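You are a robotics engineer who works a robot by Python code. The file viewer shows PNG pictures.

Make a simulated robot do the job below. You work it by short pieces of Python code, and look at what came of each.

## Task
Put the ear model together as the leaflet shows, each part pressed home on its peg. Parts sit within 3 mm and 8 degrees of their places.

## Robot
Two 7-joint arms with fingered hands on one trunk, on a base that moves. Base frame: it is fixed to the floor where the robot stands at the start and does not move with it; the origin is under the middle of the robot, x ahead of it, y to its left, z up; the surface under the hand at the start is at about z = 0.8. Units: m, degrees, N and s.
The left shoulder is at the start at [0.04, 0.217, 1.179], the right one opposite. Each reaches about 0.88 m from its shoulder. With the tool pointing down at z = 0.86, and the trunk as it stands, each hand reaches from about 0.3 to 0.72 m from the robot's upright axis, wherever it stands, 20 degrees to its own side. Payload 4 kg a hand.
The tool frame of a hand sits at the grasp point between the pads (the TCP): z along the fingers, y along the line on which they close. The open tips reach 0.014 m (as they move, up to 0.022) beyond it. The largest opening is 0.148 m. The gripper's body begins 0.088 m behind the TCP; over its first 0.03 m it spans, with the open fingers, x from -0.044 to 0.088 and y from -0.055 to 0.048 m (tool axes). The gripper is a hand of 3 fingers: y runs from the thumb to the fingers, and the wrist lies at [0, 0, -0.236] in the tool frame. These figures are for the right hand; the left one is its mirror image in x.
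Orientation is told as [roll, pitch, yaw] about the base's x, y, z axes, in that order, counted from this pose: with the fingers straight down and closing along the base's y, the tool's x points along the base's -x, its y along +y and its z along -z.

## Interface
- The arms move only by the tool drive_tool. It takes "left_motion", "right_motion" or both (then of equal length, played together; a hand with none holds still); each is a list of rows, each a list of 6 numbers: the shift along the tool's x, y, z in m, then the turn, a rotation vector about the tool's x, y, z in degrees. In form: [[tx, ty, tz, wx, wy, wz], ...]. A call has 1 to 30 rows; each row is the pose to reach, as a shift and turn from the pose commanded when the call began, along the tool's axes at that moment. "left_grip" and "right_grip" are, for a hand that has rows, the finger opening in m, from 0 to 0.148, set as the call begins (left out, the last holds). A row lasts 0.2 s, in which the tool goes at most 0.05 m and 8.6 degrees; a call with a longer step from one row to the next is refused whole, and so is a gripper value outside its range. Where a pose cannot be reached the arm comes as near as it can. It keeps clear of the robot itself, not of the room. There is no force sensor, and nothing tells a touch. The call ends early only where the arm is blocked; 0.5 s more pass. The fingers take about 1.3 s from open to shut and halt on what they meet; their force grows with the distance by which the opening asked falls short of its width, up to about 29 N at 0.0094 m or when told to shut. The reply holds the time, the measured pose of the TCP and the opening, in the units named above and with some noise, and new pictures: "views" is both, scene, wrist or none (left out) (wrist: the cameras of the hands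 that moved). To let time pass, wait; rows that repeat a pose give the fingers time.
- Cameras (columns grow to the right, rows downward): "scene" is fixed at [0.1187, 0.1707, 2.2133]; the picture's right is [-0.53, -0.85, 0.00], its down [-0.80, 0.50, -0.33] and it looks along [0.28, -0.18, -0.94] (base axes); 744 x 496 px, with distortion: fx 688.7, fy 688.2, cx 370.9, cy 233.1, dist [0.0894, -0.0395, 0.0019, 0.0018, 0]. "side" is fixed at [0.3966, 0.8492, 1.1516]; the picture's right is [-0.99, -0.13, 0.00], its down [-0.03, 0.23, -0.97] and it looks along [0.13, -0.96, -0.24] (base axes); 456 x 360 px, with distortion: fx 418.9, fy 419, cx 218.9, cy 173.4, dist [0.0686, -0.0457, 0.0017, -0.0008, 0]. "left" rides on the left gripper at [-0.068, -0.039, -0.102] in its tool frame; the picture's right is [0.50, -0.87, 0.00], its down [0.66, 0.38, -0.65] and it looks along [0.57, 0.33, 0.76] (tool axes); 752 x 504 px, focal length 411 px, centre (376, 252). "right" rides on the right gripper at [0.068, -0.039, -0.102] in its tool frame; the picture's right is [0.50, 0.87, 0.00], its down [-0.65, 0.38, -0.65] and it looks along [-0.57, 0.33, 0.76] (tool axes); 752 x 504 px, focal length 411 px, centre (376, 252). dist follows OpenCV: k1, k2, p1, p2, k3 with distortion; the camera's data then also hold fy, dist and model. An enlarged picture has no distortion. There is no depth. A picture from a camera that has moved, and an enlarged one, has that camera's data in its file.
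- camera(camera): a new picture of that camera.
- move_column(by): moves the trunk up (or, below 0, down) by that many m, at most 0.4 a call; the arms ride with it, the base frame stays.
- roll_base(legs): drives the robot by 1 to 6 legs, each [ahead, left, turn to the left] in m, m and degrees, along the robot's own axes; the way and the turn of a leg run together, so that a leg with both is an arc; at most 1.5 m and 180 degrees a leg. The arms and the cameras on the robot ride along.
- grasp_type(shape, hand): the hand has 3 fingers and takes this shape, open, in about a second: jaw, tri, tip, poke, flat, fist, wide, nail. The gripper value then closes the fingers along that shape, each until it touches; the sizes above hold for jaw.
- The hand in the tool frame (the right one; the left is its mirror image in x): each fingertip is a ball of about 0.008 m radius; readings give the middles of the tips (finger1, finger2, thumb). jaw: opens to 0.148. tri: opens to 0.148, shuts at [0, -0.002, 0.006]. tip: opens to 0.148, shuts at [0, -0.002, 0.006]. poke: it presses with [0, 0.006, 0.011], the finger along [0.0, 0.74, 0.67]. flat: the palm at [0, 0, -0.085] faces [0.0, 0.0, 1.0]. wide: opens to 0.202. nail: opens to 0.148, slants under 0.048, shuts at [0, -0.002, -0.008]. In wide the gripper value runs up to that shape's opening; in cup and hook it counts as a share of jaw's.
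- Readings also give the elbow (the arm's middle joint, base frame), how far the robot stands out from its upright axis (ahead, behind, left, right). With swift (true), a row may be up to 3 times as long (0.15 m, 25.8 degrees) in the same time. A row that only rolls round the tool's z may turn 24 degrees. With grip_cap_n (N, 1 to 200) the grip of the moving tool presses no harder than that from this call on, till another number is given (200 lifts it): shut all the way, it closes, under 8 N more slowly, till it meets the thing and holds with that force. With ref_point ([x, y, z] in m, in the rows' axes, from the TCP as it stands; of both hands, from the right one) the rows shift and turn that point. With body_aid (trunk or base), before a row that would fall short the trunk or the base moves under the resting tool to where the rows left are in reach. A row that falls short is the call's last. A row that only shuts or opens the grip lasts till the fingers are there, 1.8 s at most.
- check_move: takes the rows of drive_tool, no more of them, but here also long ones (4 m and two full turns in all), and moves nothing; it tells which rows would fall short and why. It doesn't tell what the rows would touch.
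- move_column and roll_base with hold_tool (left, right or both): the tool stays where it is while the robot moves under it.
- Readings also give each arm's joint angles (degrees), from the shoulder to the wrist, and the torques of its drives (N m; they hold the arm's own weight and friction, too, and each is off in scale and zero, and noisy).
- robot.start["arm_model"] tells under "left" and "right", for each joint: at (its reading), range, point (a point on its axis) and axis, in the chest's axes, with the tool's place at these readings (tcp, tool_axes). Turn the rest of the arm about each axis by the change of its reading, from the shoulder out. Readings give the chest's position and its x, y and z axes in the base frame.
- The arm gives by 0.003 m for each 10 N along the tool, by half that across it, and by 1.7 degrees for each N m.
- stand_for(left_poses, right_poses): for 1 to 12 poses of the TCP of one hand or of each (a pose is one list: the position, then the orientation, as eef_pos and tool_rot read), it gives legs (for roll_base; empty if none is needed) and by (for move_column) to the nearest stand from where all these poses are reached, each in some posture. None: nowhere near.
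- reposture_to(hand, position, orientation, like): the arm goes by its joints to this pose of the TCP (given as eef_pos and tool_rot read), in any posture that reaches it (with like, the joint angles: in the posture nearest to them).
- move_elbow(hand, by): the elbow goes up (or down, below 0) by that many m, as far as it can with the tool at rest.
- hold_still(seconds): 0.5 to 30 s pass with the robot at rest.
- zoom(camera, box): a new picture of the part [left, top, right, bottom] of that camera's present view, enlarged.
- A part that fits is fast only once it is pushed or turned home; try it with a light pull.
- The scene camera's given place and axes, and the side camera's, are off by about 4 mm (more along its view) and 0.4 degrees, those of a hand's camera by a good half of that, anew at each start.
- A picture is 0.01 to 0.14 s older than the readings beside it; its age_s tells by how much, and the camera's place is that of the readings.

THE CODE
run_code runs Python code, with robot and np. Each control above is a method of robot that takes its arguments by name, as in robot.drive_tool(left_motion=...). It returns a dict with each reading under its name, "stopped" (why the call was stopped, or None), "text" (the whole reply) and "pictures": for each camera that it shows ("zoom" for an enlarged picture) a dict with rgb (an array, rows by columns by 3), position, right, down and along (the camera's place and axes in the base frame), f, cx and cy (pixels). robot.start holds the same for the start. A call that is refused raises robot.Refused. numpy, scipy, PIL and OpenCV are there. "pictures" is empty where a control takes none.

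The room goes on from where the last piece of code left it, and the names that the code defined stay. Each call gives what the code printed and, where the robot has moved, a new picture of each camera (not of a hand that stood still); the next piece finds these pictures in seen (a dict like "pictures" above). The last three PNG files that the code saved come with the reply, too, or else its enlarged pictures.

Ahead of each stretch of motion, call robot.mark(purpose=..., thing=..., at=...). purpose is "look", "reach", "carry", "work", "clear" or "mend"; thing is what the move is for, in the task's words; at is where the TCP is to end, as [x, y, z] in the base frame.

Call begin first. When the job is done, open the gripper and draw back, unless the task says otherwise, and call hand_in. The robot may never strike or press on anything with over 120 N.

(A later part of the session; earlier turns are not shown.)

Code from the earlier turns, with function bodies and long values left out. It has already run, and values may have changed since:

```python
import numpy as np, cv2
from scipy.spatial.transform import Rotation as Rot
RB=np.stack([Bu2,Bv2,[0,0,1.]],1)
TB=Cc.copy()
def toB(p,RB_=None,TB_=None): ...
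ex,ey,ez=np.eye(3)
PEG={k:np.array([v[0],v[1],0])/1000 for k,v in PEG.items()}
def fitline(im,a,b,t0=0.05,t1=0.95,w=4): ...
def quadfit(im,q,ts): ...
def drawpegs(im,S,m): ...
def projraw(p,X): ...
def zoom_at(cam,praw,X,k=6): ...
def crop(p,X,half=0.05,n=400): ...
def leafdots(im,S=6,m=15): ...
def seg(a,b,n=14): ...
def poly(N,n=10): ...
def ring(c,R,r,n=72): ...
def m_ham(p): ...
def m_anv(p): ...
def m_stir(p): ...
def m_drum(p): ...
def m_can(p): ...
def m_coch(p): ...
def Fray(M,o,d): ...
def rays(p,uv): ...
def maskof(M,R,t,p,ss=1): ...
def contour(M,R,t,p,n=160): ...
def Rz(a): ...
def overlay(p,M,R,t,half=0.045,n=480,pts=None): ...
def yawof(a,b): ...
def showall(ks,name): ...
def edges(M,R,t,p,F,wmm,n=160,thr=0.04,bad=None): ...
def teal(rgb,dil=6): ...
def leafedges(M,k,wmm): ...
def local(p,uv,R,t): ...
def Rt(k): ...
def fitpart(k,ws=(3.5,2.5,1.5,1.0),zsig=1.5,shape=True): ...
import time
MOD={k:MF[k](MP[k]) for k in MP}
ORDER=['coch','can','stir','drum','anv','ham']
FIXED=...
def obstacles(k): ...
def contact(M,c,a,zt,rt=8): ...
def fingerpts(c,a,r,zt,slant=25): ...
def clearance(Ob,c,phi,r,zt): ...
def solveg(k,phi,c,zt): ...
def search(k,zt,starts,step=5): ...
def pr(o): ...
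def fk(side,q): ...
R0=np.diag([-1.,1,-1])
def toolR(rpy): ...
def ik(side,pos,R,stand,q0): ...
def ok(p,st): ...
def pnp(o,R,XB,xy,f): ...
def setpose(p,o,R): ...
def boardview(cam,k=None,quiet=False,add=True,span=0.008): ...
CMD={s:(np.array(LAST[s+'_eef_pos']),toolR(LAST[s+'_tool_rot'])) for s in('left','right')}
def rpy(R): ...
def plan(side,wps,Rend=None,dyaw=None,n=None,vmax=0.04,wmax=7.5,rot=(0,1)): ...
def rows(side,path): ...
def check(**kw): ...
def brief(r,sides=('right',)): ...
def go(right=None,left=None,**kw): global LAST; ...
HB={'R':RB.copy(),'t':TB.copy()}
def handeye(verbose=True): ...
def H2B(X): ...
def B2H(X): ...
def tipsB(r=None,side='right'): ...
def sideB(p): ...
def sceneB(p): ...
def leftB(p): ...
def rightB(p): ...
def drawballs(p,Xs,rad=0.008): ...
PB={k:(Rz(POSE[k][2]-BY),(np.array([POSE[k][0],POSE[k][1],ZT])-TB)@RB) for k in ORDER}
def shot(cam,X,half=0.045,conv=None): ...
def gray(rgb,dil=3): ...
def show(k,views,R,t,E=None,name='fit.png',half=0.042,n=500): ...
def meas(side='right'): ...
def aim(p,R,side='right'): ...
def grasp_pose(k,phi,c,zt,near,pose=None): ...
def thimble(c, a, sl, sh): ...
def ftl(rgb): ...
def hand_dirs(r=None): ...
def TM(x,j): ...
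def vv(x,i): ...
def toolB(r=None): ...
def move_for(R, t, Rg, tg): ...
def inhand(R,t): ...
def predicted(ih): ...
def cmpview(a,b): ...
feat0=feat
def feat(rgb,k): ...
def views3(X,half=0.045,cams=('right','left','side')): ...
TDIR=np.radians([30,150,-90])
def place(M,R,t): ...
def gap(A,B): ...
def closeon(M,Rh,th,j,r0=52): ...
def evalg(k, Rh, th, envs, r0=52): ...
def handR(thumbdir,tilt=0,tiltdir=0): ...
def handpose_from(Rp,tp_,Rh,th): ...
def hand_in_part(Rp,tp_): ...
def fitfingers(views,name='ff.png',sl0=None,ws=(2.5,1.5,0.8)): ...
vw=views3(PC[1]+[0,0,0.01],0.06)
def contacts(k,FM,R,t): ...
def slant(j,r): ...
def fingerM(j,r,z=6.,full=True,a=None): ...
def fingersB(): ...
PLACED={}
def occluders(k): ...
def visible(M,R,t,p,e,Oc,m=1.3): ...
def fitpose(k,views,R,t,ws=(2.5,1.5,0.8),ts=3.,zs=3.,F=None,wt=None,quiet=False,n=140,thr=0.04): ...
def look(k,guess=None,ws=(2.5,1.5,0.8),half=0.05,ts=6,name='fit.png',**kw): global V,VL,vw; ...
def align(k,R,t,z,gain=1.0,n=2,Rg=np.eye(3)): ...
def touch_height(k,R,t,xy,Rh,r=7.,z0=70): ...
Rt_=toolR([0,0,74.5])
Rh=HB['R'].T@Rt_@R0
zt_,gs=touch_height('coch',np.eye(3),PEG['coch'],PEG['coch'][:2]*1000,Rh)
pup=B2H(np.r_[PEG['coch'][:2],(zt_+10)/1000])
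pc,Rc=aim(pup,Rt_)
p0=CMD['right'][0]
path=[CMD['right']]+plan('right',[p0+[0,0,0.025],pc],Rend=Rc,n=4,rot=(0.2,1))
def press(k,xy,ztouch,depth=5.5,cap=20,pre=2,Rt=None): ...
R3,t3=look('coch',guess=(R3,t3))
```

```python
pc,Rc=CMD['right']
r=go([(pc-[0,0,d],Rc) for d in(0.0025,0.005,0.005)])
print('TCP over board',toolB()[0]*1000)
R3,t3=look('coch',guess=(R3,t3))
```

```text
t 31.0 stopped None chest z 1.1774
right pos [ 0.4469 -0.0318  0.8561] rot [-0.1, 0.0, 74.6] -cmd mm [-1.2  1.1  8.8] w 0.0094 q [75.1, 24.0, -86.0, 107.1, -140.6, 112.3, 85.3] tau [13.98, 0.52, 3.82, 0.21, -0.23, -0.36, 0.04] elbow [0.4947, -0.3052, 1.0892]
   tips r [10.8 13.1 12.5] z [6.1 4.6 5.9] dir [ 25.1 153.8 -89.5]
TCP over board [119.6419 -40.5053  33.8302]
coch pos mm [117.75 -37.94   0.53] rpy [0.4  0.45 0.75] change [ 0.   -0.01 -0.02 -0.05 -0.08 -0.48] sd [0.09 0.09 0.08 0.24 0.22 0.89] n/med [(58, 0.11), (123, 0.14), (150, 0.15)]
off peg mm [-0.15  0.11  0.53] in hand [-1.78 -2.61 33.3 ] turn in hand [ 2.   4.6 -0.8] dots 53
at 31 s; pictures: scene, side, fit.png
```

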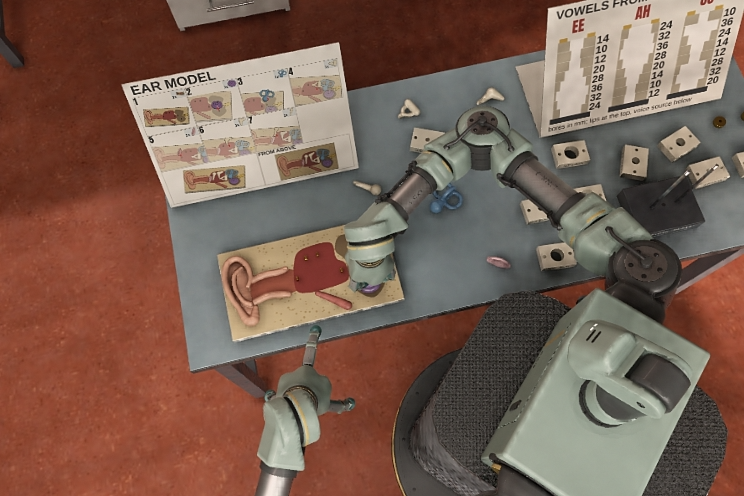

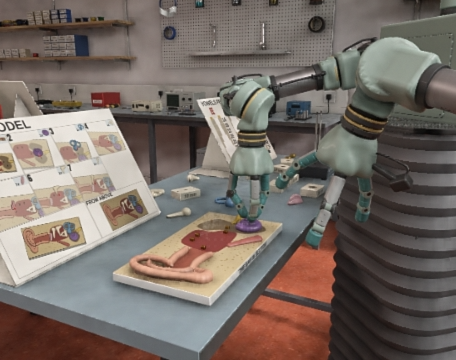

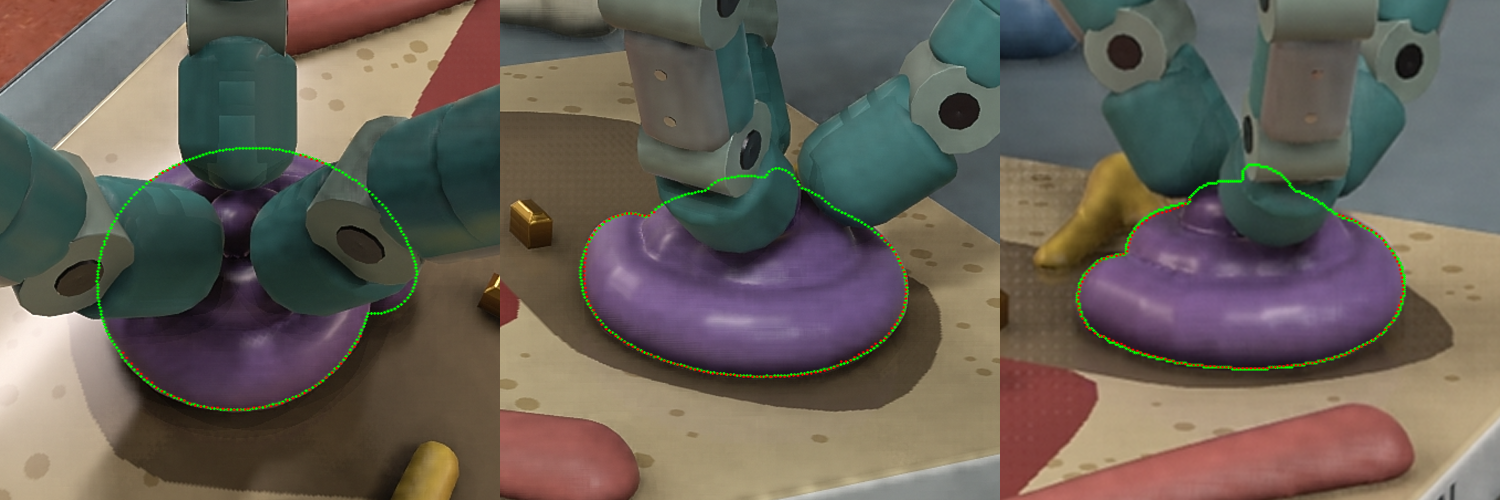

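```python
PLACED['coch']=(R3.copy(),t3.copy())
from scipy.optimize import linprog
def com(k):
    M=MOD[k];lo=(M[:,:3]-M[:,3:]).min(0);hi=(M[:,:3]+M[:,3:]).max(0);g=np.stack(np.meshgrid(*[np.arange(max(a,0.5) if i==2 else a,b,1.3) for i,(a,b) in enumerate(zip(lo,hi))]),-1).reshape(-1,3)
    m=np.zeros(len(g),bool)
    for c in M: m|=((g-c[:3])**2).sum(1)<(c[3]-.3)**2
    return g[m].mean(0),m.sum()*1.3**3/1000
COM={k:com(k) for k in ORDER};print(COM)
def needmu(k,cs,F=3.):
    c,vol=COM[k];w=vol*1.15e-3*9.81
    def feas(mu):
        cols=[]
        for p,n in cs:
            a=np.cross(n,ez+[1e-3,0,0]);a/=np.linalg.norm(a);b=np.cross(n,a)
            for t in np.arange(12)*np.pi/6: f=-n+mu*(np.cos(t)*a+np.sin(t)*b);cols.append(np.r_[f,np.cross(p-c,f)/20])
        A=np.array(cols).T;U=np.kron(np.eye(len(cs)),np.ones(12))
        return linprog(np.zeros(A.shape[1]),A_eq=A,b_eq=[0,0,w,0,0,0],A_ub=np.vstack([U,-U]),b_ub=np.r_[np.full(len(cs),F*1.4),np.full(len(cs),-F*0.4)],bounds=(0,None)).status==0
    lo,hi=0,2.
    for i in range(7):
        m=(lo+hi)/2
        if feas(m): hi=m
        else: lo=m
    return hi
def closeon2(M,Rh,th,j,r0):
    r=r0
    for it in range(60):
        F=place(fingerM(j,r)[:96],Rh,th);d=np.linalg.norm(F[:,None,:3]-M[None,:,:3],axis=-1)-F[:,3:]-M[None,:,3]+1.0;i,m=np.unravel_index(d.argmin(),d.shape);g=d[i,m]
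        if g<0.04 or r<5: break
        r-=max(g*1.1,0.08)
    n=F[i,:3]-M[m,:3];n/=np.linalg.norm(n);return r,M[m,:3]+n*(M[m,3]-.5),n,it
def settle(k,td,th,r0,tilt=(0,0),free=True):
    Rh=handR(td,*tilt);th=np.array(th,float);M=MOD[k];M=M[::2] if len(M)>150 else M;D=np.array([Rh@[np.cos(np.pi-a),np.sin(np.pi-a),0] for a in TDIR])
    for it in range(12):
        o=[closeon2(M,Rh,th,j,r0) for j in range(3)];r=np.array([a[0] for a in o]);st=(r-r.mean())@D*(2/3)
        if np.abs(st).max()<0.25 or not free: break
        th+=np.clip(st,-2,2)*0.6
    return Rh,th,o
def report(k,td,th,r0,tilt=(0,0),raise_=3.5,op=1.5,free=True):
    Rh,th,o=settle(k,td,th,r0,tilt,free);Ob=obstacles(k)
    Fm=[place(fingerM(j,o[j][0]),Rh,th) for j in range(3)];Fo=[place(fingerM(j,o[j][0]+op),Rh,th) for j in range(3)];Fa=[place(fingerM(j,o[j][0]+4),Rh,th) for j in range(3)]
    f=lambda L:' '.join(f'{x:5.1f}' for x in L)
    print(f'td {td:4.0f} th',th.round(1),'r',f([a[0] for a in o]),'| up',f([np.degrees(np.arcsin(a[2][2])) for a in o]),f'| mu {needmu(k,[(a[1],a[2]) for a in o]):.2f} | floor',f([(F[:,2]-F[:,3]).min() for F in Fm]),'| own',f([gap(F,MOD[k])[0]+1 for F in Fa]),
          '| seat',f([gap(F,Ob)[0]+1 for F in Fo]),'| raised',f([gap(F+[0,0,raise_,0],Ob)[0]+1 for F in Fo]))
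    return Rh,th,o
print('cochlea, failed');report('coch',140,[-3.3,.4,14.7],45);print('cochlea, held');report('coch',96,[-2.5,-3.5,13.9],45,(5.2,10))
print('canals ball')
for td in(253,13,133):
    for z in(17,18.5,20): report('can',td,[0,0,z],27)
print('canals arch')
for td in(162,342):
    for z in(22,25,28): report('can',td,[10.3,38.5,z],19)
print('canals whole');report('can',248,[5,27,14.5],56)
```

```text
{'coch': (array([-2.7968, -1.1885,  8.8187]), np.float64(29.688061)), 'can': (array([ 5.6164, 21.8509,  6.8369]), np.float64(24.602006000000003)), 'stir': (array([-6.7642, -0.0038,  4.8163]), np.float64(10.881741)), 'drum': (array([-0.0058, -0.0044,  8.1789]), np.float64(9.056034)), 'anv': (array([ 4.1563, -6.0466,  6.6716]), np.float64(12.235093)), 'ham': (array([-1.7935, -9.7366,  6.2235]), np.float64(9.209824000000001))}
cochlea, failed
td  140 th [-3.1 -0.3 14.7] r  32.7  32.8  32.6 | up  12.1  24.6  32.6 | mu 0.70 | floor   0.2   1.2   2.9 | own   3.2   3.4   3.4 | seat   2.9  27.3   5.1 | raised   4.8  28.1   7.0
cochlea, held
td   96 th [-2.5 -3.5 13.9] r  31.1  31.5  31.3 | up  24.5  11.8  10.2 | mu 0.47 | floor   2.1  -2.6   2.5 | own   3.2   3.2   3.8 | seat  32.8   5.8   6.0 | raised  33.6   7.9   8.0
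canals ball
td  253 th [ 2.7  8.5 17. ] r  27.0  27.0  26.6 | up  84.7  77.6  26.0 | mu 2.00 | floor   2.2   3.2   4.9 | own  -3.4  -2.2   3.6 | seat  25.6   4.2   1.3 | raised  26.6   6.6   3.4
td  253 th [ 0.1 10.7 18.5] r  27.0  27.0  26.7 | up  86.1  81.0  30.3 | mu 2.00 | floor   3.7   4.7   6.4 | own  -1.8  -0.9   3.4 | seat  27.8   7.1   4.9 | raised  28.8   9.4   6.9
td  253 th [ 0.5  0.8 20. ] r  16.7  16.8  16.5 | up  31.1  33.5  34.9 | mu 0.75 | floor   4.7   5.7   7.3 | own   1.3   2.7   3.3 | seat  13.8   5.7   3.0 | raised  15.5   8.2   5.4
td   13 th [-2.8  9.7 17. ] r  26.6  27.0  27.0 | up  21.3  78.2  83.6 | mu 2.00 | floor   2.2   3.2   4.9 | own   3.7  -2.1  -0.7 | seat   2.4  27.2   5.7 | raised   4.0  28.2   8.2
td   13 th [-9.3 11.5 18.5] r  23.5  25.0  23.8 | up  22.8  67.0  40.7 | mu 2.00 | floor   3.6   4.6   6.2 | own   3.2   0.9   0.8 | seat   2.6  25.9  11.5 | raised   5.1  27.6  13.5
td   13 th [-0.9  0.  20. ] r  16.7  16.8  16.5 | up  30.0  33.5  35.0 | mu 0.80 | floor   4.7   5.7   7.3 | own   3.5   2.0   3.3 | seat  -0.1  14.3   6.4 | raised   2.2  16.1   9.1
td  133 th [ 3.4  6.9 17. ] r  27.0  26.7  27.0 | up  82.7  23.7  77.6 | mu 2.00 | floor   2.2   3.2   4.9 | own  -3.0   3.6  -0.6 | seat   3.7  -1.6  27.3 | raised   6.0   0.5  28.4
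td  133 th [11.6  5.1 18.5] r  26.5  24.3  25.5 | up  59.0  26.6   8.0 | mu 2.00 | floor   3.7   4.5   6.3 | own   1.4   2.9   2.2 | seat   2.4  -5.5  28.2 | raised   5.0  -2.3  29.4
td  133 th [ 0.4 -0.7 20. ] r  16.8  16.9  16.6 | up  31.1  32.3  36.8 | mu 0.77 | floor   4.7   5.7   7.3 | own   1.6   3.4   2.6 | seat   4.9   0.7  16.5 | raised   7.5   3.1  18.3
canals arch
td  162 th [15.6 37.  22. ] r  14.7  14.0  14.4 | up   7.3   5.8 -15.0 | mu 1.09 | floor   6.6   7.5   9.1 | own   1.7   1.4   3.6 | seat  38.9  13.8  45.1 | raised  40.0  16.3  46.1
td  162 th [15.2 37.2 25. ] r  14.4  14.0  14.2 | up  12.1  11.4  -1.1 | mu 0.94 | floor   9.6  10.5  12.1 | own   2.9   2.7   3.5 | seat  39.9  16.2  45.9 | raised  41.2  18.7  47.1
td  162 th [14.8 37.3 28. ] r  13.6  13.2  13.4 | up  24.1  23.6  14.5 | mu 1.56 | floor  12.6  13.5  15.1 | own   3.0   2.8   3.5 | seat  40.7  19.1  46.9 | raised  42.2  21.6  48.2
td  342 th [ 4.9 40.  22. ] r  14.6  14.1  14.4 | up   1.9   0.8 -16.1 | mu 0.97 | floor   6.6   7.5   9.1 | own   0.9   1.8   3.6 | seat  21.3  54.5  23.2 | raised  23.6  55.5  24.9
td  342 th [ 5.4 40.  25. ] r  14.5  14.0  14.2 | up  17.3  16.1  -0.6 | mu 1.25 | floor   9.6  10.5  12.1 | own   2.9   2.7   3.6 | seat  23.5  55.1  24.6 | raised  25.6  56.1  26.5
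td  342 th [ 5.8 39.8 28. ] r  13.6  13.3  13.5 | up  23.0  22.7  15.0 | mu 1.27 | floor  12.6  13.5  15.1 | own   3.0   2.8   3.6 | seat  25.8  55.0  26.3 | raised  28.1  56.2  28.4
canals whole
td  248 th [ 5.  26.7 14.5] r  44.4  44.5  44.8 | up  47.3  56.1  19.0 | mu 1.66 | floor   0.6   1.6   3.4 | own   2.8   2.6   3.5 | seat  35.9  17.2   3.7 | raised  36.5  18.3   6.0
at 31 s; pictures: none, as the robot has not moved
```

```python
def closeon3(M,Rh,th,j,r0):
    r=r0;a=np.pi-TDIR[j];d=Rh@[np.cos(a),np.sin(a),0];rg=r0-5
    for it in range(2):
        F=place(fingerM(j,rg)[:96:2],Rh,th);C=M[None,:,:3]-F[:,None,:3];t=C@d;Rr=F[:,3:]+M[None,:,3]-1.0;h2=Rr**2-((C*C).sum(-1)-t*t);h=np.sqrt(np.maximum(h2,0))
        s=np.where((h2>0)&(rg+t-h<r0),t+h,-99);i,m=np.unravel_index(s.argmax(),s.shape)
        if s[i,m]<-90: return None
        n=F[i,:3]+d*s[i,m]-M[m,:3];n/=np.linalg.norm(n);rg=rg+s[i,m]
    return rg,M[m,:3]+n*(M[m,3]-.5),n
def needmu2(k,cs,F=3.):
    c,vol=COM[k];w=vol*1.15e-3*9.81;Gm=np.hstack([np.vstack([np.eye(3),np.cross(p-c,np.eye(3)).T/20]) for p,n in cs]);N=np.array([n for p,n in cs])
    f0=np.linalg.lstsq(Gm,[0,0,w,0,0,0],rcond=None)[0];K=np.linalg.svd(Gm)[2][6:].T;a0=K.T@(-N.ravel()*F);sc=-(K.T@N.ravel())/3
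    a0=a0*F/(sc@a0);B=np.linalg.svd(sc[None])[2][1:].T;ctr=np.zeros(2);best=9
    for span in(5,1.2,0.3):
        g=np.stack(np.meshgrid(*[np.linspace(-span,span,9)]*2),-1).reshape(-1,2)+ctr;f=(f0+(a0+g@B.T)@K.T).reshape(-1,3,3);fn=-(f*N).sum(-1)
        mu=np.where(fn>0.6,np.sqrt(np.maximum((f*f).sum(-1)-fn**2,0))/np.maximum(fn,.01),9).max(1);i=mu.argmin();ctr=g[i];best=mu[i]
    return best
OBS={k:obstacles(k) for k in ORDER}
def gq(k,x,raise_=3.5,op=1.2,verbose=False,floor=0.4,mg=0.6):
    Rh=Rot.from_rotvec(np.radians([x[4],x[5],0])).as_matrix()@Rz(x[0]+90);th=x[1:4];M=MOD[k];r0=x[6]+4
    o=[closeon3(M,Rh,th,j,r0) for j in range(3)]
    if any(a is None for a in o): return 99
    r=np.array([a[0] for a in o]);mu=needmu2(k,[(a[1],a[2]) for a in o]);Ob=OBS[k];Ob=Ob[np.linalg.norm(Ob[:,:2]-th[:2],axis=1)<x[6]+40]
    Fm=[place(fingerM(j,r[j])[:100],Rh,th) for j in range(3)];D=[Rh@[np.cos(np.pi-a),np.sin(np.pi-a),0] for a in TDIR]
    fl=np.array([(F[:,2]-F[:,3]).min() for F in Fm]);cl=np.array([gap(F[::2]+np.r_[d*op+ez*raise_,0],Ob)[0]+1 for F,d in zip(Fm,D)]) if len(Ob) else np.full(3,9.)
    own=np.array([gap(F[::2]+np.r_[d*4,0],M)[0]+1 for F,d in zip(Fm,D)])
    cost=mu+0.04*((r-x[6])**2).sum()+0.5*np.maximum(floor-fl,0).sum()+0.25*np.maximum(mg-cl,0).sum()+0.25*np.maximum(0.5-own,0).sum()+0.00012*(x[4]**2+x[5]**2)
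    if verbose:
        f=lambda L:' '.join(f'{v:5.1f}' for v in L);cs=np.array([gap(F[::2]+np.r_[d*op,0],Ob)[0]+1 for F,d in zip(Fm,D)])
        print(k,x.round(1),f'cost {cost:.2f} mu {mu:.2f} r',f(r),'| up',f([np.degrees(np.arcsin(a[2]@Rh[:,2])) for a in o]),'| floor',f(fl),'| own',f(own),'| seat',f(cs),'| raised',f(cl))
    return cost
def es(k,x0,sg,it=22,pop=26,seed=0,**kw):
    rng=np.random.default_rng(seed);m=np.array(x0,float);C=np.diag(np.array(sg,float)**2);best=(gq(k,m,**kw),m)
    for i in range(it):
        X=rng.multivariate_normal(m,C,pop);c=np.array([gq(k,x,**kw) for x in X]);j=c.argsort()[:pop//4]
        if c[j[0]]<best[0]: best=(c[j[0]],X[j[0]])
        El=np.vstack([X[j],best[1]]);d=El-m;C=0.6*C+0.4*d.T@d/len(d);m=El.mean(0)
    gq(k,best[1],verbose=True,**kw);return best[1]
t0=time.time()
gq('coch',np.array([140,-3.1,-.3,14.7,0,0,32.7]),verbose=True);gq('coch',np.array([96,-2.5,-3.5,13.9,0.9,-5.1,31.3]),verbose=True)
GS={}
for td in(250,10,130):
    GS['can',td]=es('can',[td,0,-1.5,17.5,9,-3,18],[5,1,1,1,4,4,.7])
print(time.time()-t0)
```

```text
coch [140.   -3.1  -0.3  14.7   0.    0.   32.7] cost 0.79 mu 0.70 r  33.4  33.0  32.6 | up  11.8  24.2  32.7 | floor   0.3   1.2   2.9 | own   3.9   3.7   3.5 | seat   2.9  27.4   5.2 | raised   4.7  28.2   7.1
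coch [96.  -2.5 -3.5 13.9  0.9 -5.1 31.3] cost 1.97 mu 0.45 r  31.7  32.1  31.3 | up  19.6  15.6   9.7 | floor   2.2  -2.6   2.5 | own   3.8   3.9   3.9 | seat  32.9   5.3   6.1 | raised  33.7   7.5   8.0
can [248.8   1.2  -1.2  15.7   9.1   3.9  18.7] cost 0.50 mu 0.49 r  18.9  18.9  18.6 | up  18.9  20.0  22.3 | floor   4.5   0.5   0.4 | own   0.8   0.5   3.7 | seat  14.8  -0.2   0.1 | raised  16.3   2.5   1.5
can [10.1  0.1 -0.1 16.7  2.3  7.7 18.5] cost 0.57 mu 0.54 r  18.4  18.2  19.0 | up  20.2  23.3  24.6 | floor   1.6   5.0   1.0 | own   3.8   0.8   0.6 | seat  -1.2  15.6   0.2 | raised   0.6  17.2   2.5
can [130.5  -0.2  -1.7  16.8   4.3  -1.2  18.3] cost 0.57 mu 0.56 r  18.6  18.3  18.4 | up  21.7  23.0  27.3 | floor   2.5   0.8   5.4 | own   0.6   3.7   0.7 | seat   2.4  -0.8  16.0 | raised   5.0   0.6  17.5
28.853464603424072
at 31 s; pictures: none, as the robot has not moved
```

```python
t0=time.time()
for td in(62,182,302): GS['ham',td]=es('ham',[td,0,0,15.5,0,0,17],[5,1,1,1,3,3,.7],it=14)
for td in(95,215,335): GS['anv',td]=es('anv',[td,0.7,-.3,15,0,0,17.5],[5,1,1,1,3,3,.7],it=14)
print(time.time()-t0)
```

```text
ham [64.4 -0.5  0.3 14.8 -4.9 -0.2 16.9] cost 0.34 mu 0.33 r  16.7  17.0  16.6 | up  14.6  16.8  19.4 | floor   1.0   0.5   0.5 | own   3.9   3.9   3.8 | seat  -0.4   5.2   1.8 | raised   1.4   6.6   2.7
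ham [188.1   0.5  -0.3  14.8   1.6  -3.1  16.7] cost 0.34 mu 0.33 r  16.5  16.9  16.9 | up  14.5  16.7  19.3 | floor   0.4   0.7   0.8 | own   3.9   3.9   3.8 | seat   4.8  -1.1   5.0 | raised   5.7   0.8   6.4
ham [311.4   0.3   0.9  15.    0.7   2.5  16.7] cost 0.35 mu 0.34 r  16.9  16.5  16.7 | up  15.4  17.6  20.2 | floor   0.6   0.6   1.5 | own   3.9   3.8   3.8 | seat   2.1   5.1  -0.9 | raised   3.7   5.9   1.0
anv [82.3  0.1  0.5 15.3 -5.2  2.3 17.1] cost 0.43 mu 0.42 r  17.0  16.8  17.5 | up  17.6  18.8  25.1 | floor   0.5   2.5   0.4 | own   3.8   3.8   3.5 | seat   7.2  -1.5  25.9 | raised   9.8   1.5  26.7
anv [203.8   1.2  -0.   15.6   1.8   0.8  16.6] cost 0.43 mu 0.43 r  16.6  16.6  16.7 | up  20.3  21.9  22.4 | floor   1.0   0.7   3.0 | own   3.7   3.7   3.7 | seat  23.5   7.5  -1.4 | raised  24.4  10.1   1.7
anv [326.6   0.5   0.9  15.3   0.5   5.2  16.9] cost 0.41 mu 0.40 r  16.6  16.7  16.9 | up  16.2  19.8  22.5 | floor   1.6   1.0   0.8 | own   3.9   3.7   3.6 | seat  -0.6  23.2   9.5 | raised   2.0  24.1  11.4
30.523925065994263
at 31 s; pictures: none, as the robot has not moved
```

```python
t0=time.time()
for n,x in enumerate([[90,-8,1,15,0,0,25],[210,-8,1,15,0,0,25],[330,-8,1,15,0,0,25],[180,-12,0,15,0,0,32],[60,-12,0,15,0,0,32],[300,-12,0,15,0,0,32],[180,-2,0,16,0,0,16],[270,-3,-10,15,0,0,16],[150,-3,-10,15,0,0,16],[30,-3,-10,15,0,0,16],[90,-3,10,15,0,0,16]]):
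    GS['stir',n]=es('stir',x,[8,1.5,1.5,1,4,4,1.],it=16)
print(time.time()-t0)
```

```text
stir [92.1 -9.4  0.6 15.7 -1.8 -4.  22.9] cost 1.13 mu 1.10 r  22.8  22.2  23.4 | up  27.6  41.1  36.4 | floor   2.9   0.6   2.6 | own   3.1   1.9   3.1 | seat  -0.8  15.4   5.8 | raised   0.6  17.4   7.8
stir [212.7  -7.3   0.2  15.2   3.   -4.   23.1] cost 1.18 mu 1.17 r  23.3  22.7  23.5 | up  26.2  28.4  47.4 | floor   1.5   2.1   0.4 | own   3.2   3.2   2.0 | seat   6.9  -0.5  16.5 | raised   8.6   0.8  18.2
stir [332.5  -7.3   1.9  15.   -0.5   1.   23.3] cost 1.10 mu 1.06 r  23.4  24.1  22.9 | up  38.6  27.3  32.1 | floor   0.5   0.8   2.3 | own   3.1   3.3   3.1 | seat  14.8   4.6  -0.3 | raised  16.9   6.4   0.9
stir [186.2 -13.   -1.2  14.8   1.   -3.9  30.7] cost 0.92 mu 0.91 r  30.5  31.1  31.0 | up  29.7  32.6  42.4 | floor   1.6   2.1   0.4 | own   3.4   3.5   3.1 | seat  -1.0   4.7  19.7 | raised   1.6   6.2  20.5
stir [ 74.9 -12.2  -0.8  14.1  -3.   -0.7  30.3] cost 0.87 mu 0.86 r  30.4  29.8  30.2 | up  27.9  32.6  26.2 | floor   1.1   0.5   0.6 | own   3.6   2.9   3.5 | seat  -1.0  14.7  -1.8 | raised   1.2  16.5   0.8
stir [309.5 -11.8  -0.2  14.6   0.6   0.8  30.6] cost 0.81 mu 0.79 r  30.3  30.6  31.0 | up  34.4  27.1  30.8 | floor   0.4   1.1   2.1 | own   3.0   3.5   3.5 | seat  15.8  -1.8   2.8 | raised  17.5   0.8   4.1
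stir [185.8   4.8   4.7  19.5   3.3  -1.9  13.5] cost 1.08 mu 1.01 r  14.1  13.5  12.2 | up  40.4  37.4  46.9 | floor   5.4   4.6   6.0 | own   3.0   1.8   0.7 | seat  -0.6  -1.0  17.0 | raised   1.2   0.7  18.2
stir [270.7 -11.2   1.1  19.1   5.7  -8.7  19.2] cost 1.77 mu 1.63 r  18.6  19.2  20.8 | up  42.5  48.8  46.7 | floor   1.9   9.1   3.8 | own   1.4   2.5   2.1 | seat  18.9  -1.7  19.4 | raised  20.5   0.6  21.2
stir [133.3  -2.8 -15.1  17.3   5.6  -1.7  12.7] cost 1.48 mu 0.93 r  13.9  11.4  13.2 | up  31.8  37.4  44.8 | floor   3.0   1.2   5.5 | own   3.3   3.3   1.1 | seat  -3.1  10.9  18.4 | raised  -1.1  13.1  19.4
stir [  2.7  -2.4 -10.   18.8   2.3  11.3  14.8] cost 1.71 mu 1.21 r  12.5  14.8  13.7 | up  30.4  38.2  47.6 | floor   4.1   7.0   2.1 | own   3.4   1.3   2.9 | seat  15.4  16.8  -1.8 | raised  17.8  18.0  -0.3
stir [114.3  -3.1   6.   20.2  -3.4   1.2  12.6] cost 2.74 mu 0.94 r  12.3  12.0  13.6 | up  35.3  42.4  48.8 | floor   4.4   6.6   6.3 | own   3.2   0.5   2.6 | seat  -9.2  19.8  11.3 | raised  -6.3  21.0  13.4
71.38388204574585
at 31 s; pictures: none, as the robot has not moved
```

```python
t0=time.time()
for n,x in enumerate([[168,4,-1,15,0,0,17],[168,3,-1,23,0,0,12],[48,4,-1,23,0,0,12],[348,-3,1,23,0,0,12],[78,3,14,15,0,0,15],[258,-3,-14,15,0,0,15],[258,-3,-12,23,0,0,11],[168,2,0,29,0,0,12]]):
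    GS['drum',n]=es('drum',x,[6,1.2,1.2,1.5,4,4,.8],it=14)
print(time.time()-t0)
```

```text
drum [167.1   4.5  -1.7  15.    0.4  -4.6  16.9] cost 0.65 mu 0.64 r  16.8  17.0  17.0 | up  23.8  24.3  33.5 | floor   1.0   1.1   0.7 | own   2.6   2.5   3.5 | seat   9.2  12.7   7.4 | raised  11.4  14.7   8.5
drum [167.2   4.1   2.1  26.4  -9.4 -15.2  12.9] cost 0.66 mu 0.59 r  12.1  13.3  12.8 | up   1.2   3.8  -3.9 | floor  11.6  16.0   8.1 | own   3.0   2.8   4.0 | seat  16.6  26.3   9.7 | raised  19.5  28.3  12.0
drum [ 51.3   1.9   1.7  26.9 -11.2 -17.2  12. ] cost 0.51 mu 0.45 r  11.4  11.9  11.9 | up   2.1  -5.1   7.4 | floor  16.5   7.6  15.2 | own   2.9   2.5   2.8 | seat  27.5  11.3  21.5 | raised  29.5  13.5  23.8
drum [346.8  -4.7   2.3  21.5   1.6   6.3  13.2] cost 0.33 mu 0.23 r  12.2  13.0  12.1 | up -11.5  -1.8   7.7 | floor   6.8   7.9   6.5 | own   2.0   2.4   2.6 | seat   6.4   3.3  29.3 | raised   9.2   5.9  30.4
drum [77.2  1.6 10.9 16.   2.9 -2.3 14.7] cost 0.50 mu 0.49 r  14.9  14.5  14.9 | up  22.6  25.8  15.1 | floor   0.7   0.6   4.5 | own   3.2   3.1   3.5 | seat  28.0   6.5   9.4 | raised  28.7   7.8  11.2
drum [261.9  -0.8 -11.6  16.   -1.8   2.2  14.5] cost 0.52 mu 0.51 r  14.9  14.4  14.5 | up  23.4  26.4  14.1 | floor   0.9   0.7   3.9 | own   3.2   3.0   3.3 | seat   9.8  24.1   5.4 | raised  11.6  24.9   7.3
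drum [252.7  -1.9 -11.1  17.3  -9.8   5.   14.3] cost 0.63 mu 0.52 r  15.3  14.1  13.2 | up  21.7  25.8  13.1 | floor   1.0   0.8   8.0 | own   2.9   3.1   3.8 | seat   5.7  21.8   4.4 | raised   8.2  22.7   7.0
drum [168.8   4.   -0.5  26.8  -1.6 -18.   12.2] cost 0.62 mu 0.53 r  11.9  11.8  13.2 | up   2.5  -0.9  -3.4 | floor  14.2  14.3   8.4 | own   3.0   2.7   3.9 | seat  21.0  24.7  11.7 | raised  23.6  26.9  13.7
52.779451847076416
at 31 s; pictures: none, as the robot has not moved
```

```python
def gpose(x): return Rot.from_rotvec(np.radians([x[4],x[5],0])).as_matrix()@Rz(x[0]+90),np.array(x[1:4])
GX={'can':GS['can',250]}
ERR=np.array([-0.8,1.5,2.7])/1000   # usual measured minus commanded position after a descent
def cmd_for(p,R): return p-ERR,R@meas()[1].T@CMD['right'][1]
def yawto(Rg,near):
    y=rpy(Rg)[2];y+=360*np.round((near-y)/360);c=rpy(CMD['right'][1])[2];c+=360*np.round((PSI-c)/360);return y-c,y
PSI=74.6
p,Rg=handpose_from(*PB['can'],*gpose(GX['can']));print(p,rpy(Rg))
pc,Rc=cmd_for(p+[0,0,0.004],Rg);p0=CMD['right'][0];dy,PSIn=yawto(Rc,188)
path=plan('right',[p0+[0,0,0.06],p0+[0,0,0.08],pc+[0,0,0.11],pc+[0,0,0.07],pc+[0,0,0.04],pc],Rend=Rc,dyaw=dy,n=22,rot=(0.08,0.88),wmax=8)
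def pathinfo(path,side='right'):
    q=[CMD[side]]+path;print('max step mm',max(np.linalg.norm(a[0]-b[0]) for a,b in zip(q,q[1:])).round(4)*1000,'deg',max(np.degrees(Rot.from_matrix(a[1].T@b[1]).magnitude()) for a,b in zip(q,q[1:])).round(1))
def sweep(path,r,held=None,skip=(),err=None):
    Ob=np.vstack([FIXED]+[place(MOD[j],*[(a if i==0 else a*1000) for i,a in enumerate(PLACED.get(j,PB[j]))]) for j in ORDER if j not in skip]+[BLOCKS]+[np.array([[*(PEG[j][:2]*1000+[0,y]),4.2,3] for y in(-2.5,2.5)]) for j in ORDER if j not in PLACED and j not in skip])
    F=np.vstack([fingerM(j,r)[::3] for j in range(3)]);out=[]
    for pp,R in path:
        Rb=HB['R'].T@R;pb=H2B(pp+(ERR if err is None else err))*1000;A=place(F,Rb@R0,pb)
        if held: A=np.vstack([A,place(place(MOD[held[0]][::3],held[1][0],held[1][1]*1000),Rb,pb)])
        out.append(round(float(gap(A,Ob)[0]),1))
    print('clearance',out)
BLOCKS=np.array([[*((np.array(c)-TB)@RB*1000),28] for c in [[0.6512,-0.3178,0.803],[0.3859,-0.432,0.803],[0.2822,-0.3922,0.803],[0.4568,-0.5648,0.803]]])
pathinfo(path);sweep(path,23);check(right=path)
```

```text
[ 0.5141 -0.2465  0.8186] [   7.057     6.9046 -171.3992]
max step mm 18.700000000000003 deg 8.3
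clearance [2.7, 7.5, 15.3, 23.8, 33.1, 40.9, 50.2, 62.5, 69.6, 72.1, 75.9, 80.9, 82.3, 72.8, 63.7, 53.7, 38.5, 24.3, 14.0, 7.8, 4.1, 2.5]
every row is in reach
right fingertips at the last pose, as now bent (base frame): [[0.526, -0.251, 0.819], [0.504, -0.255, 0.817], [0.513, -0.235, 0.815]]
at 31 s; pictures: scene, side
```

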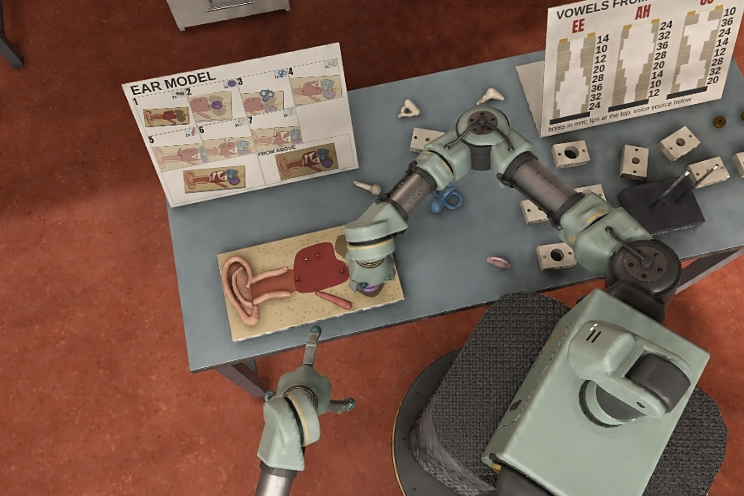

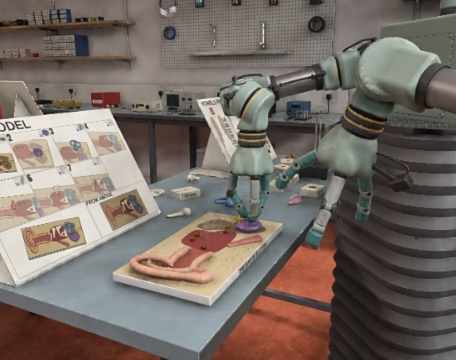

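```python
robot.mark(purpose='reach',thing='semicircular canals',at=p.tolist())
r=go(path,right_grip=0.032);PSI=PSIn
def feat(rgb,k):
    f=cv2.GaussianBlur(np.asarray(rgb,np.float32),(0,0),0.8);R,G,B=f[...,0],f[...,1],f[...,2];s=(R+G+B)/3+25
    if k=='coch': return np.clip((B-G)/s,0.0,.28)/.28
    if k=='can': return (np.clip((B-R)/s,0.08,.40)/.32*np.clip(((B-G)/s+0.0)/0.10,0,1))
    return feat0(rgb,k)
IH=inhand(*PB['can'])
R3,t3=look('can',guess=PB['can'],half=0.055,ts=0.5,zs=0.5)
Rh,th=hand_in_part(R3,t3);print('hand in part',th,np.degrees(Rot.from_matrix(Rh@gpose(GX['can'])[0].T).as_rotvec()))
FM=fitfingers(vw);contacts('can',FM,R3,t3)
```

```text
t 36.5 stopped None chest z 1.1766
right pos [ 0.513  -0.2482  0.8227] rot [7.5, 7.1, -171.5] -cmd mm [-1.9 -0.2  2.8] w 0.031 q [89.5, 52.1, -114.8, 121.5, -138.7, 90.7, -26.3] tau [14.85, 0.13, 6.41, 1.11, -0.22, 0.07, 0.01] elbow [0.4784, -0.4834, 1.161]
   tips r [25.  24.1 23.7] z [6.3 6.  6.3] dir [ 29.4 151.5 -89.8]
board not seen
right camera from readings: 'NoneType' object is not subscriptable
can pos mm [300.22  91.09 -18.85] rpy [  0.09  -0.39 -42.03] change [-1.72 -1.94  0.4  -0.2  -0.35  0.07] sd [0.14 0.14 0.11 0.17 0.17 0.19] n/med [(82, 0.18), (67, 0.11), (83, 0.28)]
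off peg mm [207.32  87.14 -18.85] in hand [-0.45 -5.72 18.92] turn in hand [-0.2 -0.3 -0.1] dots None
hand in part [ 3.1039  2.302  19.3887] [ 0.3907  0.4174 -0.2275]
finger 0 r 25.0 offset out,tan,up [-0.02 -0.7  -1.17] slant 40.9 model 47.0 lowest z -10.16 [11, 12, 84]
finger 1 r 24.1 offset out,tan,up [-2.96 -0.22  0.8 ] slant 47.2 model 43.5 lowest z -14.87 [48, 46, 79]
finger 2 r 23.7 offset out,tan,up [ 1.18 -0.74  0.88] slant 25.6 model 29.9 lowest z -15.79 [45, 43, 80]
   gap 1.86 up angle 78.9 lowest in part 8.8
   gap -0.01 up angle 65.2 lowest in part 3.8
   gap 0.76 up angle 27.5 lowest in part 3.2
at 37 s; pictures: scene, right, side, fit.png, ff.png
```

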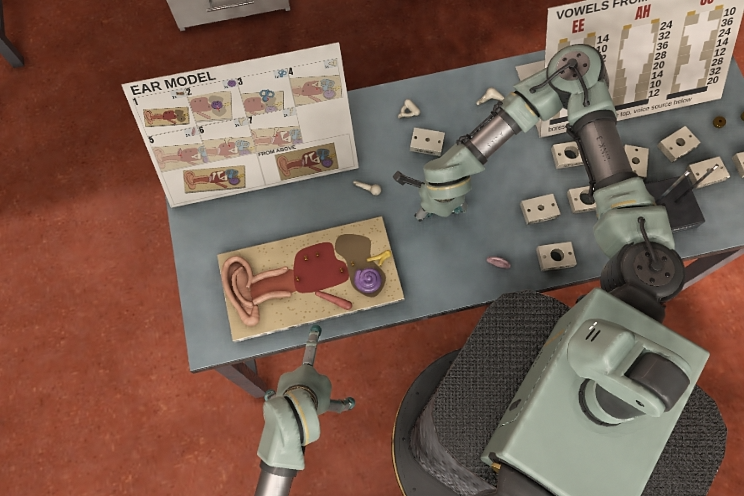

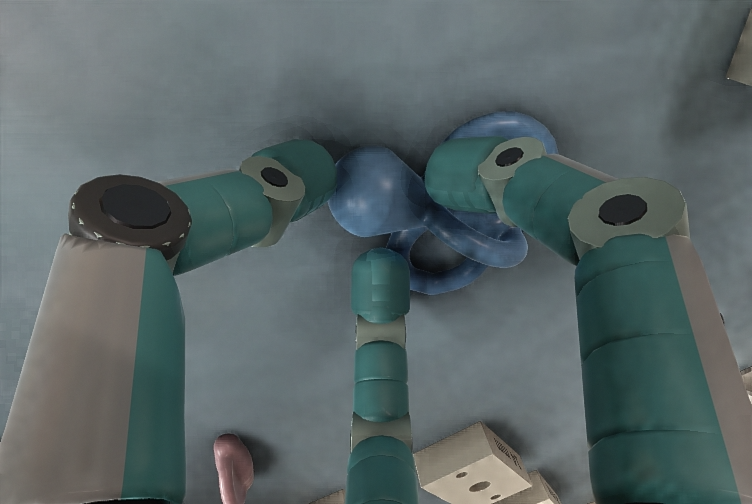

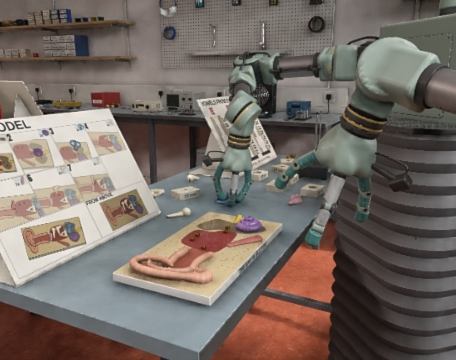

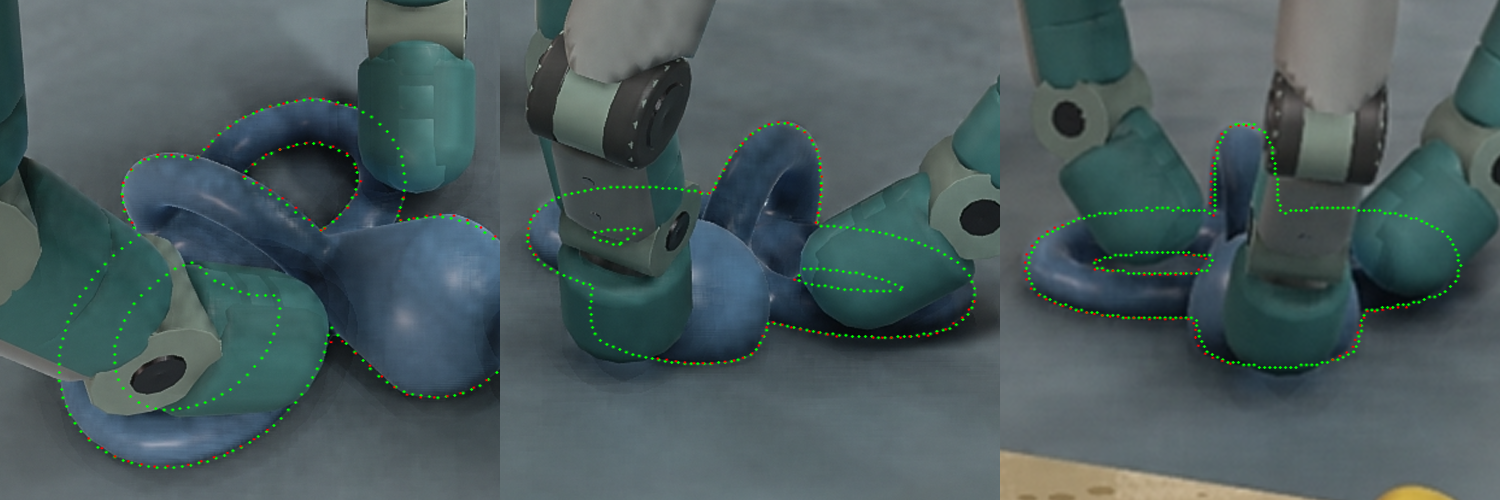

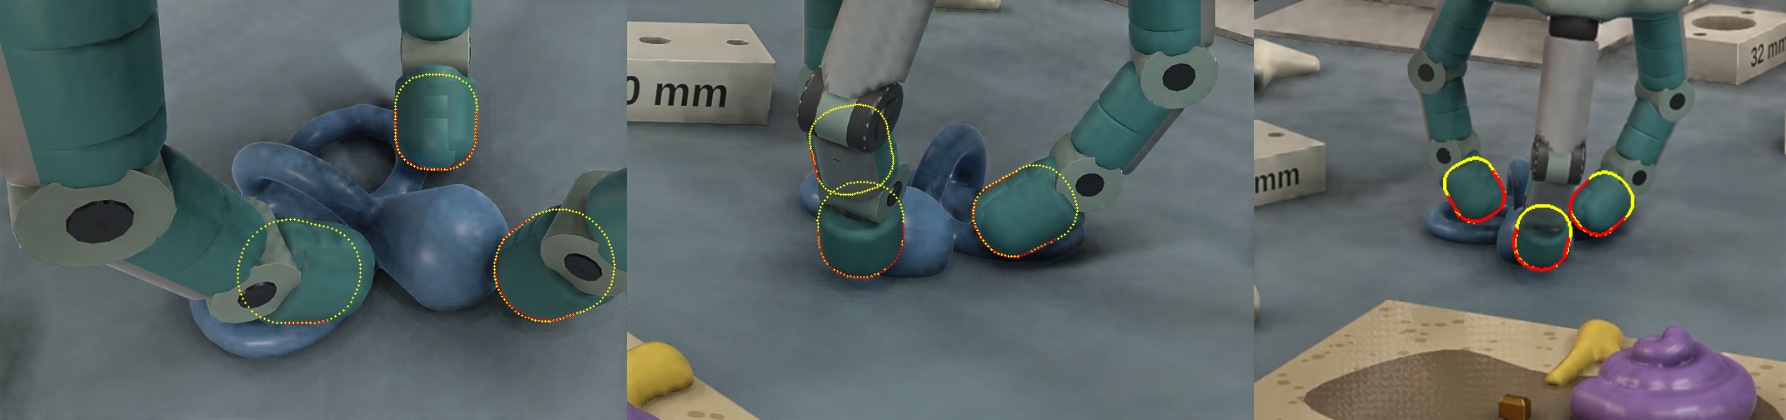

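```python
PB['can']=(R3.copy(),t3.copy())
def to_grasp(k,R,t,gain=0.9,dz=0.2,n=3):
    Rh,th=hand_in_part(R,t);Rg,tg=gpose(GX[k]);d=(tg+[0,0,dz]-th)/1000*gain;pc,Rc=CMD['right'];D=HB['R']@R@Rg@Rh.T@R.T@HB['R'].T;d=HB['R']@R@d;print('step',d*1000)
    return go(plan('right',[pc+d*[1,1,0.3],pc+d],Rend=D@Rc,n=n))
r=to_grasp('can',R3,t3)
R3,t3=look('can',guess=PB['can'],half=0.055,ts=0.5,zs=0.5)
Rh,th=hand_in_part(R3,t3);print('hand in part',th,np.degrees(Rot.from_matrix(Rh@gpose(GX['can'])[0].T).as_rotvec()))
FM=fitfingers(vw);contacts('can',FM,R3,t3)
```

```text
step [-0.088   3.599  -3.1329]
t 37.5 stopped None chest z 1.1766
right pos [ 0.5133 -0.2435  0.8199] rot [7.0, 6.6, -170.9] -cmd mm [-1.5  0.9  3.1] w 0.031 q [89.2, 51.6, -114.5, 120.8, -138.0, 90.2, -26.9] tau [14.93, 0.12, 6.05, 0.75, -0.25, -0.14, 0.0] elbow [0.4771, -0.4776, 1.1588]
   tips r [25.  24.1 23.7] z [6.3 6.  6.3] dir [ 29.4 151.5 -89.8]
board not seen
right camera from readings: 'NoneType' object is not subscriptable
can pos mm [300.71  91.55 -18.99] rpy [  0.07  -0.46 -41.87] change [ 0.49  0.46 -0.14 -0.06 -0.04  0.16] sd [0.14 0.12 0.12 0.17 0.17 0.18] n/med [(83, 0.17), (51, 0.08), (65, 0.2)]
off peg mm [207.81  87.6  -18.99] in hand [-0.79  0.   16.9 ] turn in hand [-0.8  0.1  0.3] dots None
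hand in part [ 0.4714 -2.3214 16.7473] [-0.2269  0.1952  0.2708]
finger 0 r 25.0 offset out,tan,up [-0.71 -1.05  0.68] slant 51.3 model 47.0 lowest z -12.49 [14, 10, 82]
finger 1 r 24.1 offset out,tan,up [-1.81  0.82  1.29] slant 45.8 model 43.5 lowest z -16.87 [48, 46, 76]
finger 2 r 23.7 offset out,tan,up [-0.13 -0.56  1.27] slant 27.0 model 29.9 lowest z -17.96 [49, 43, 81]
   gap 0.57 up angle 74.3 lowest in part 6.6
   gap 0.85 up angle 47.8 lowest in part 1.9
   gap 4.17 up angle 19.9 lowest in part 1.1
at 38 s; pictures: scene, right, side, fit.png, ff.png
```

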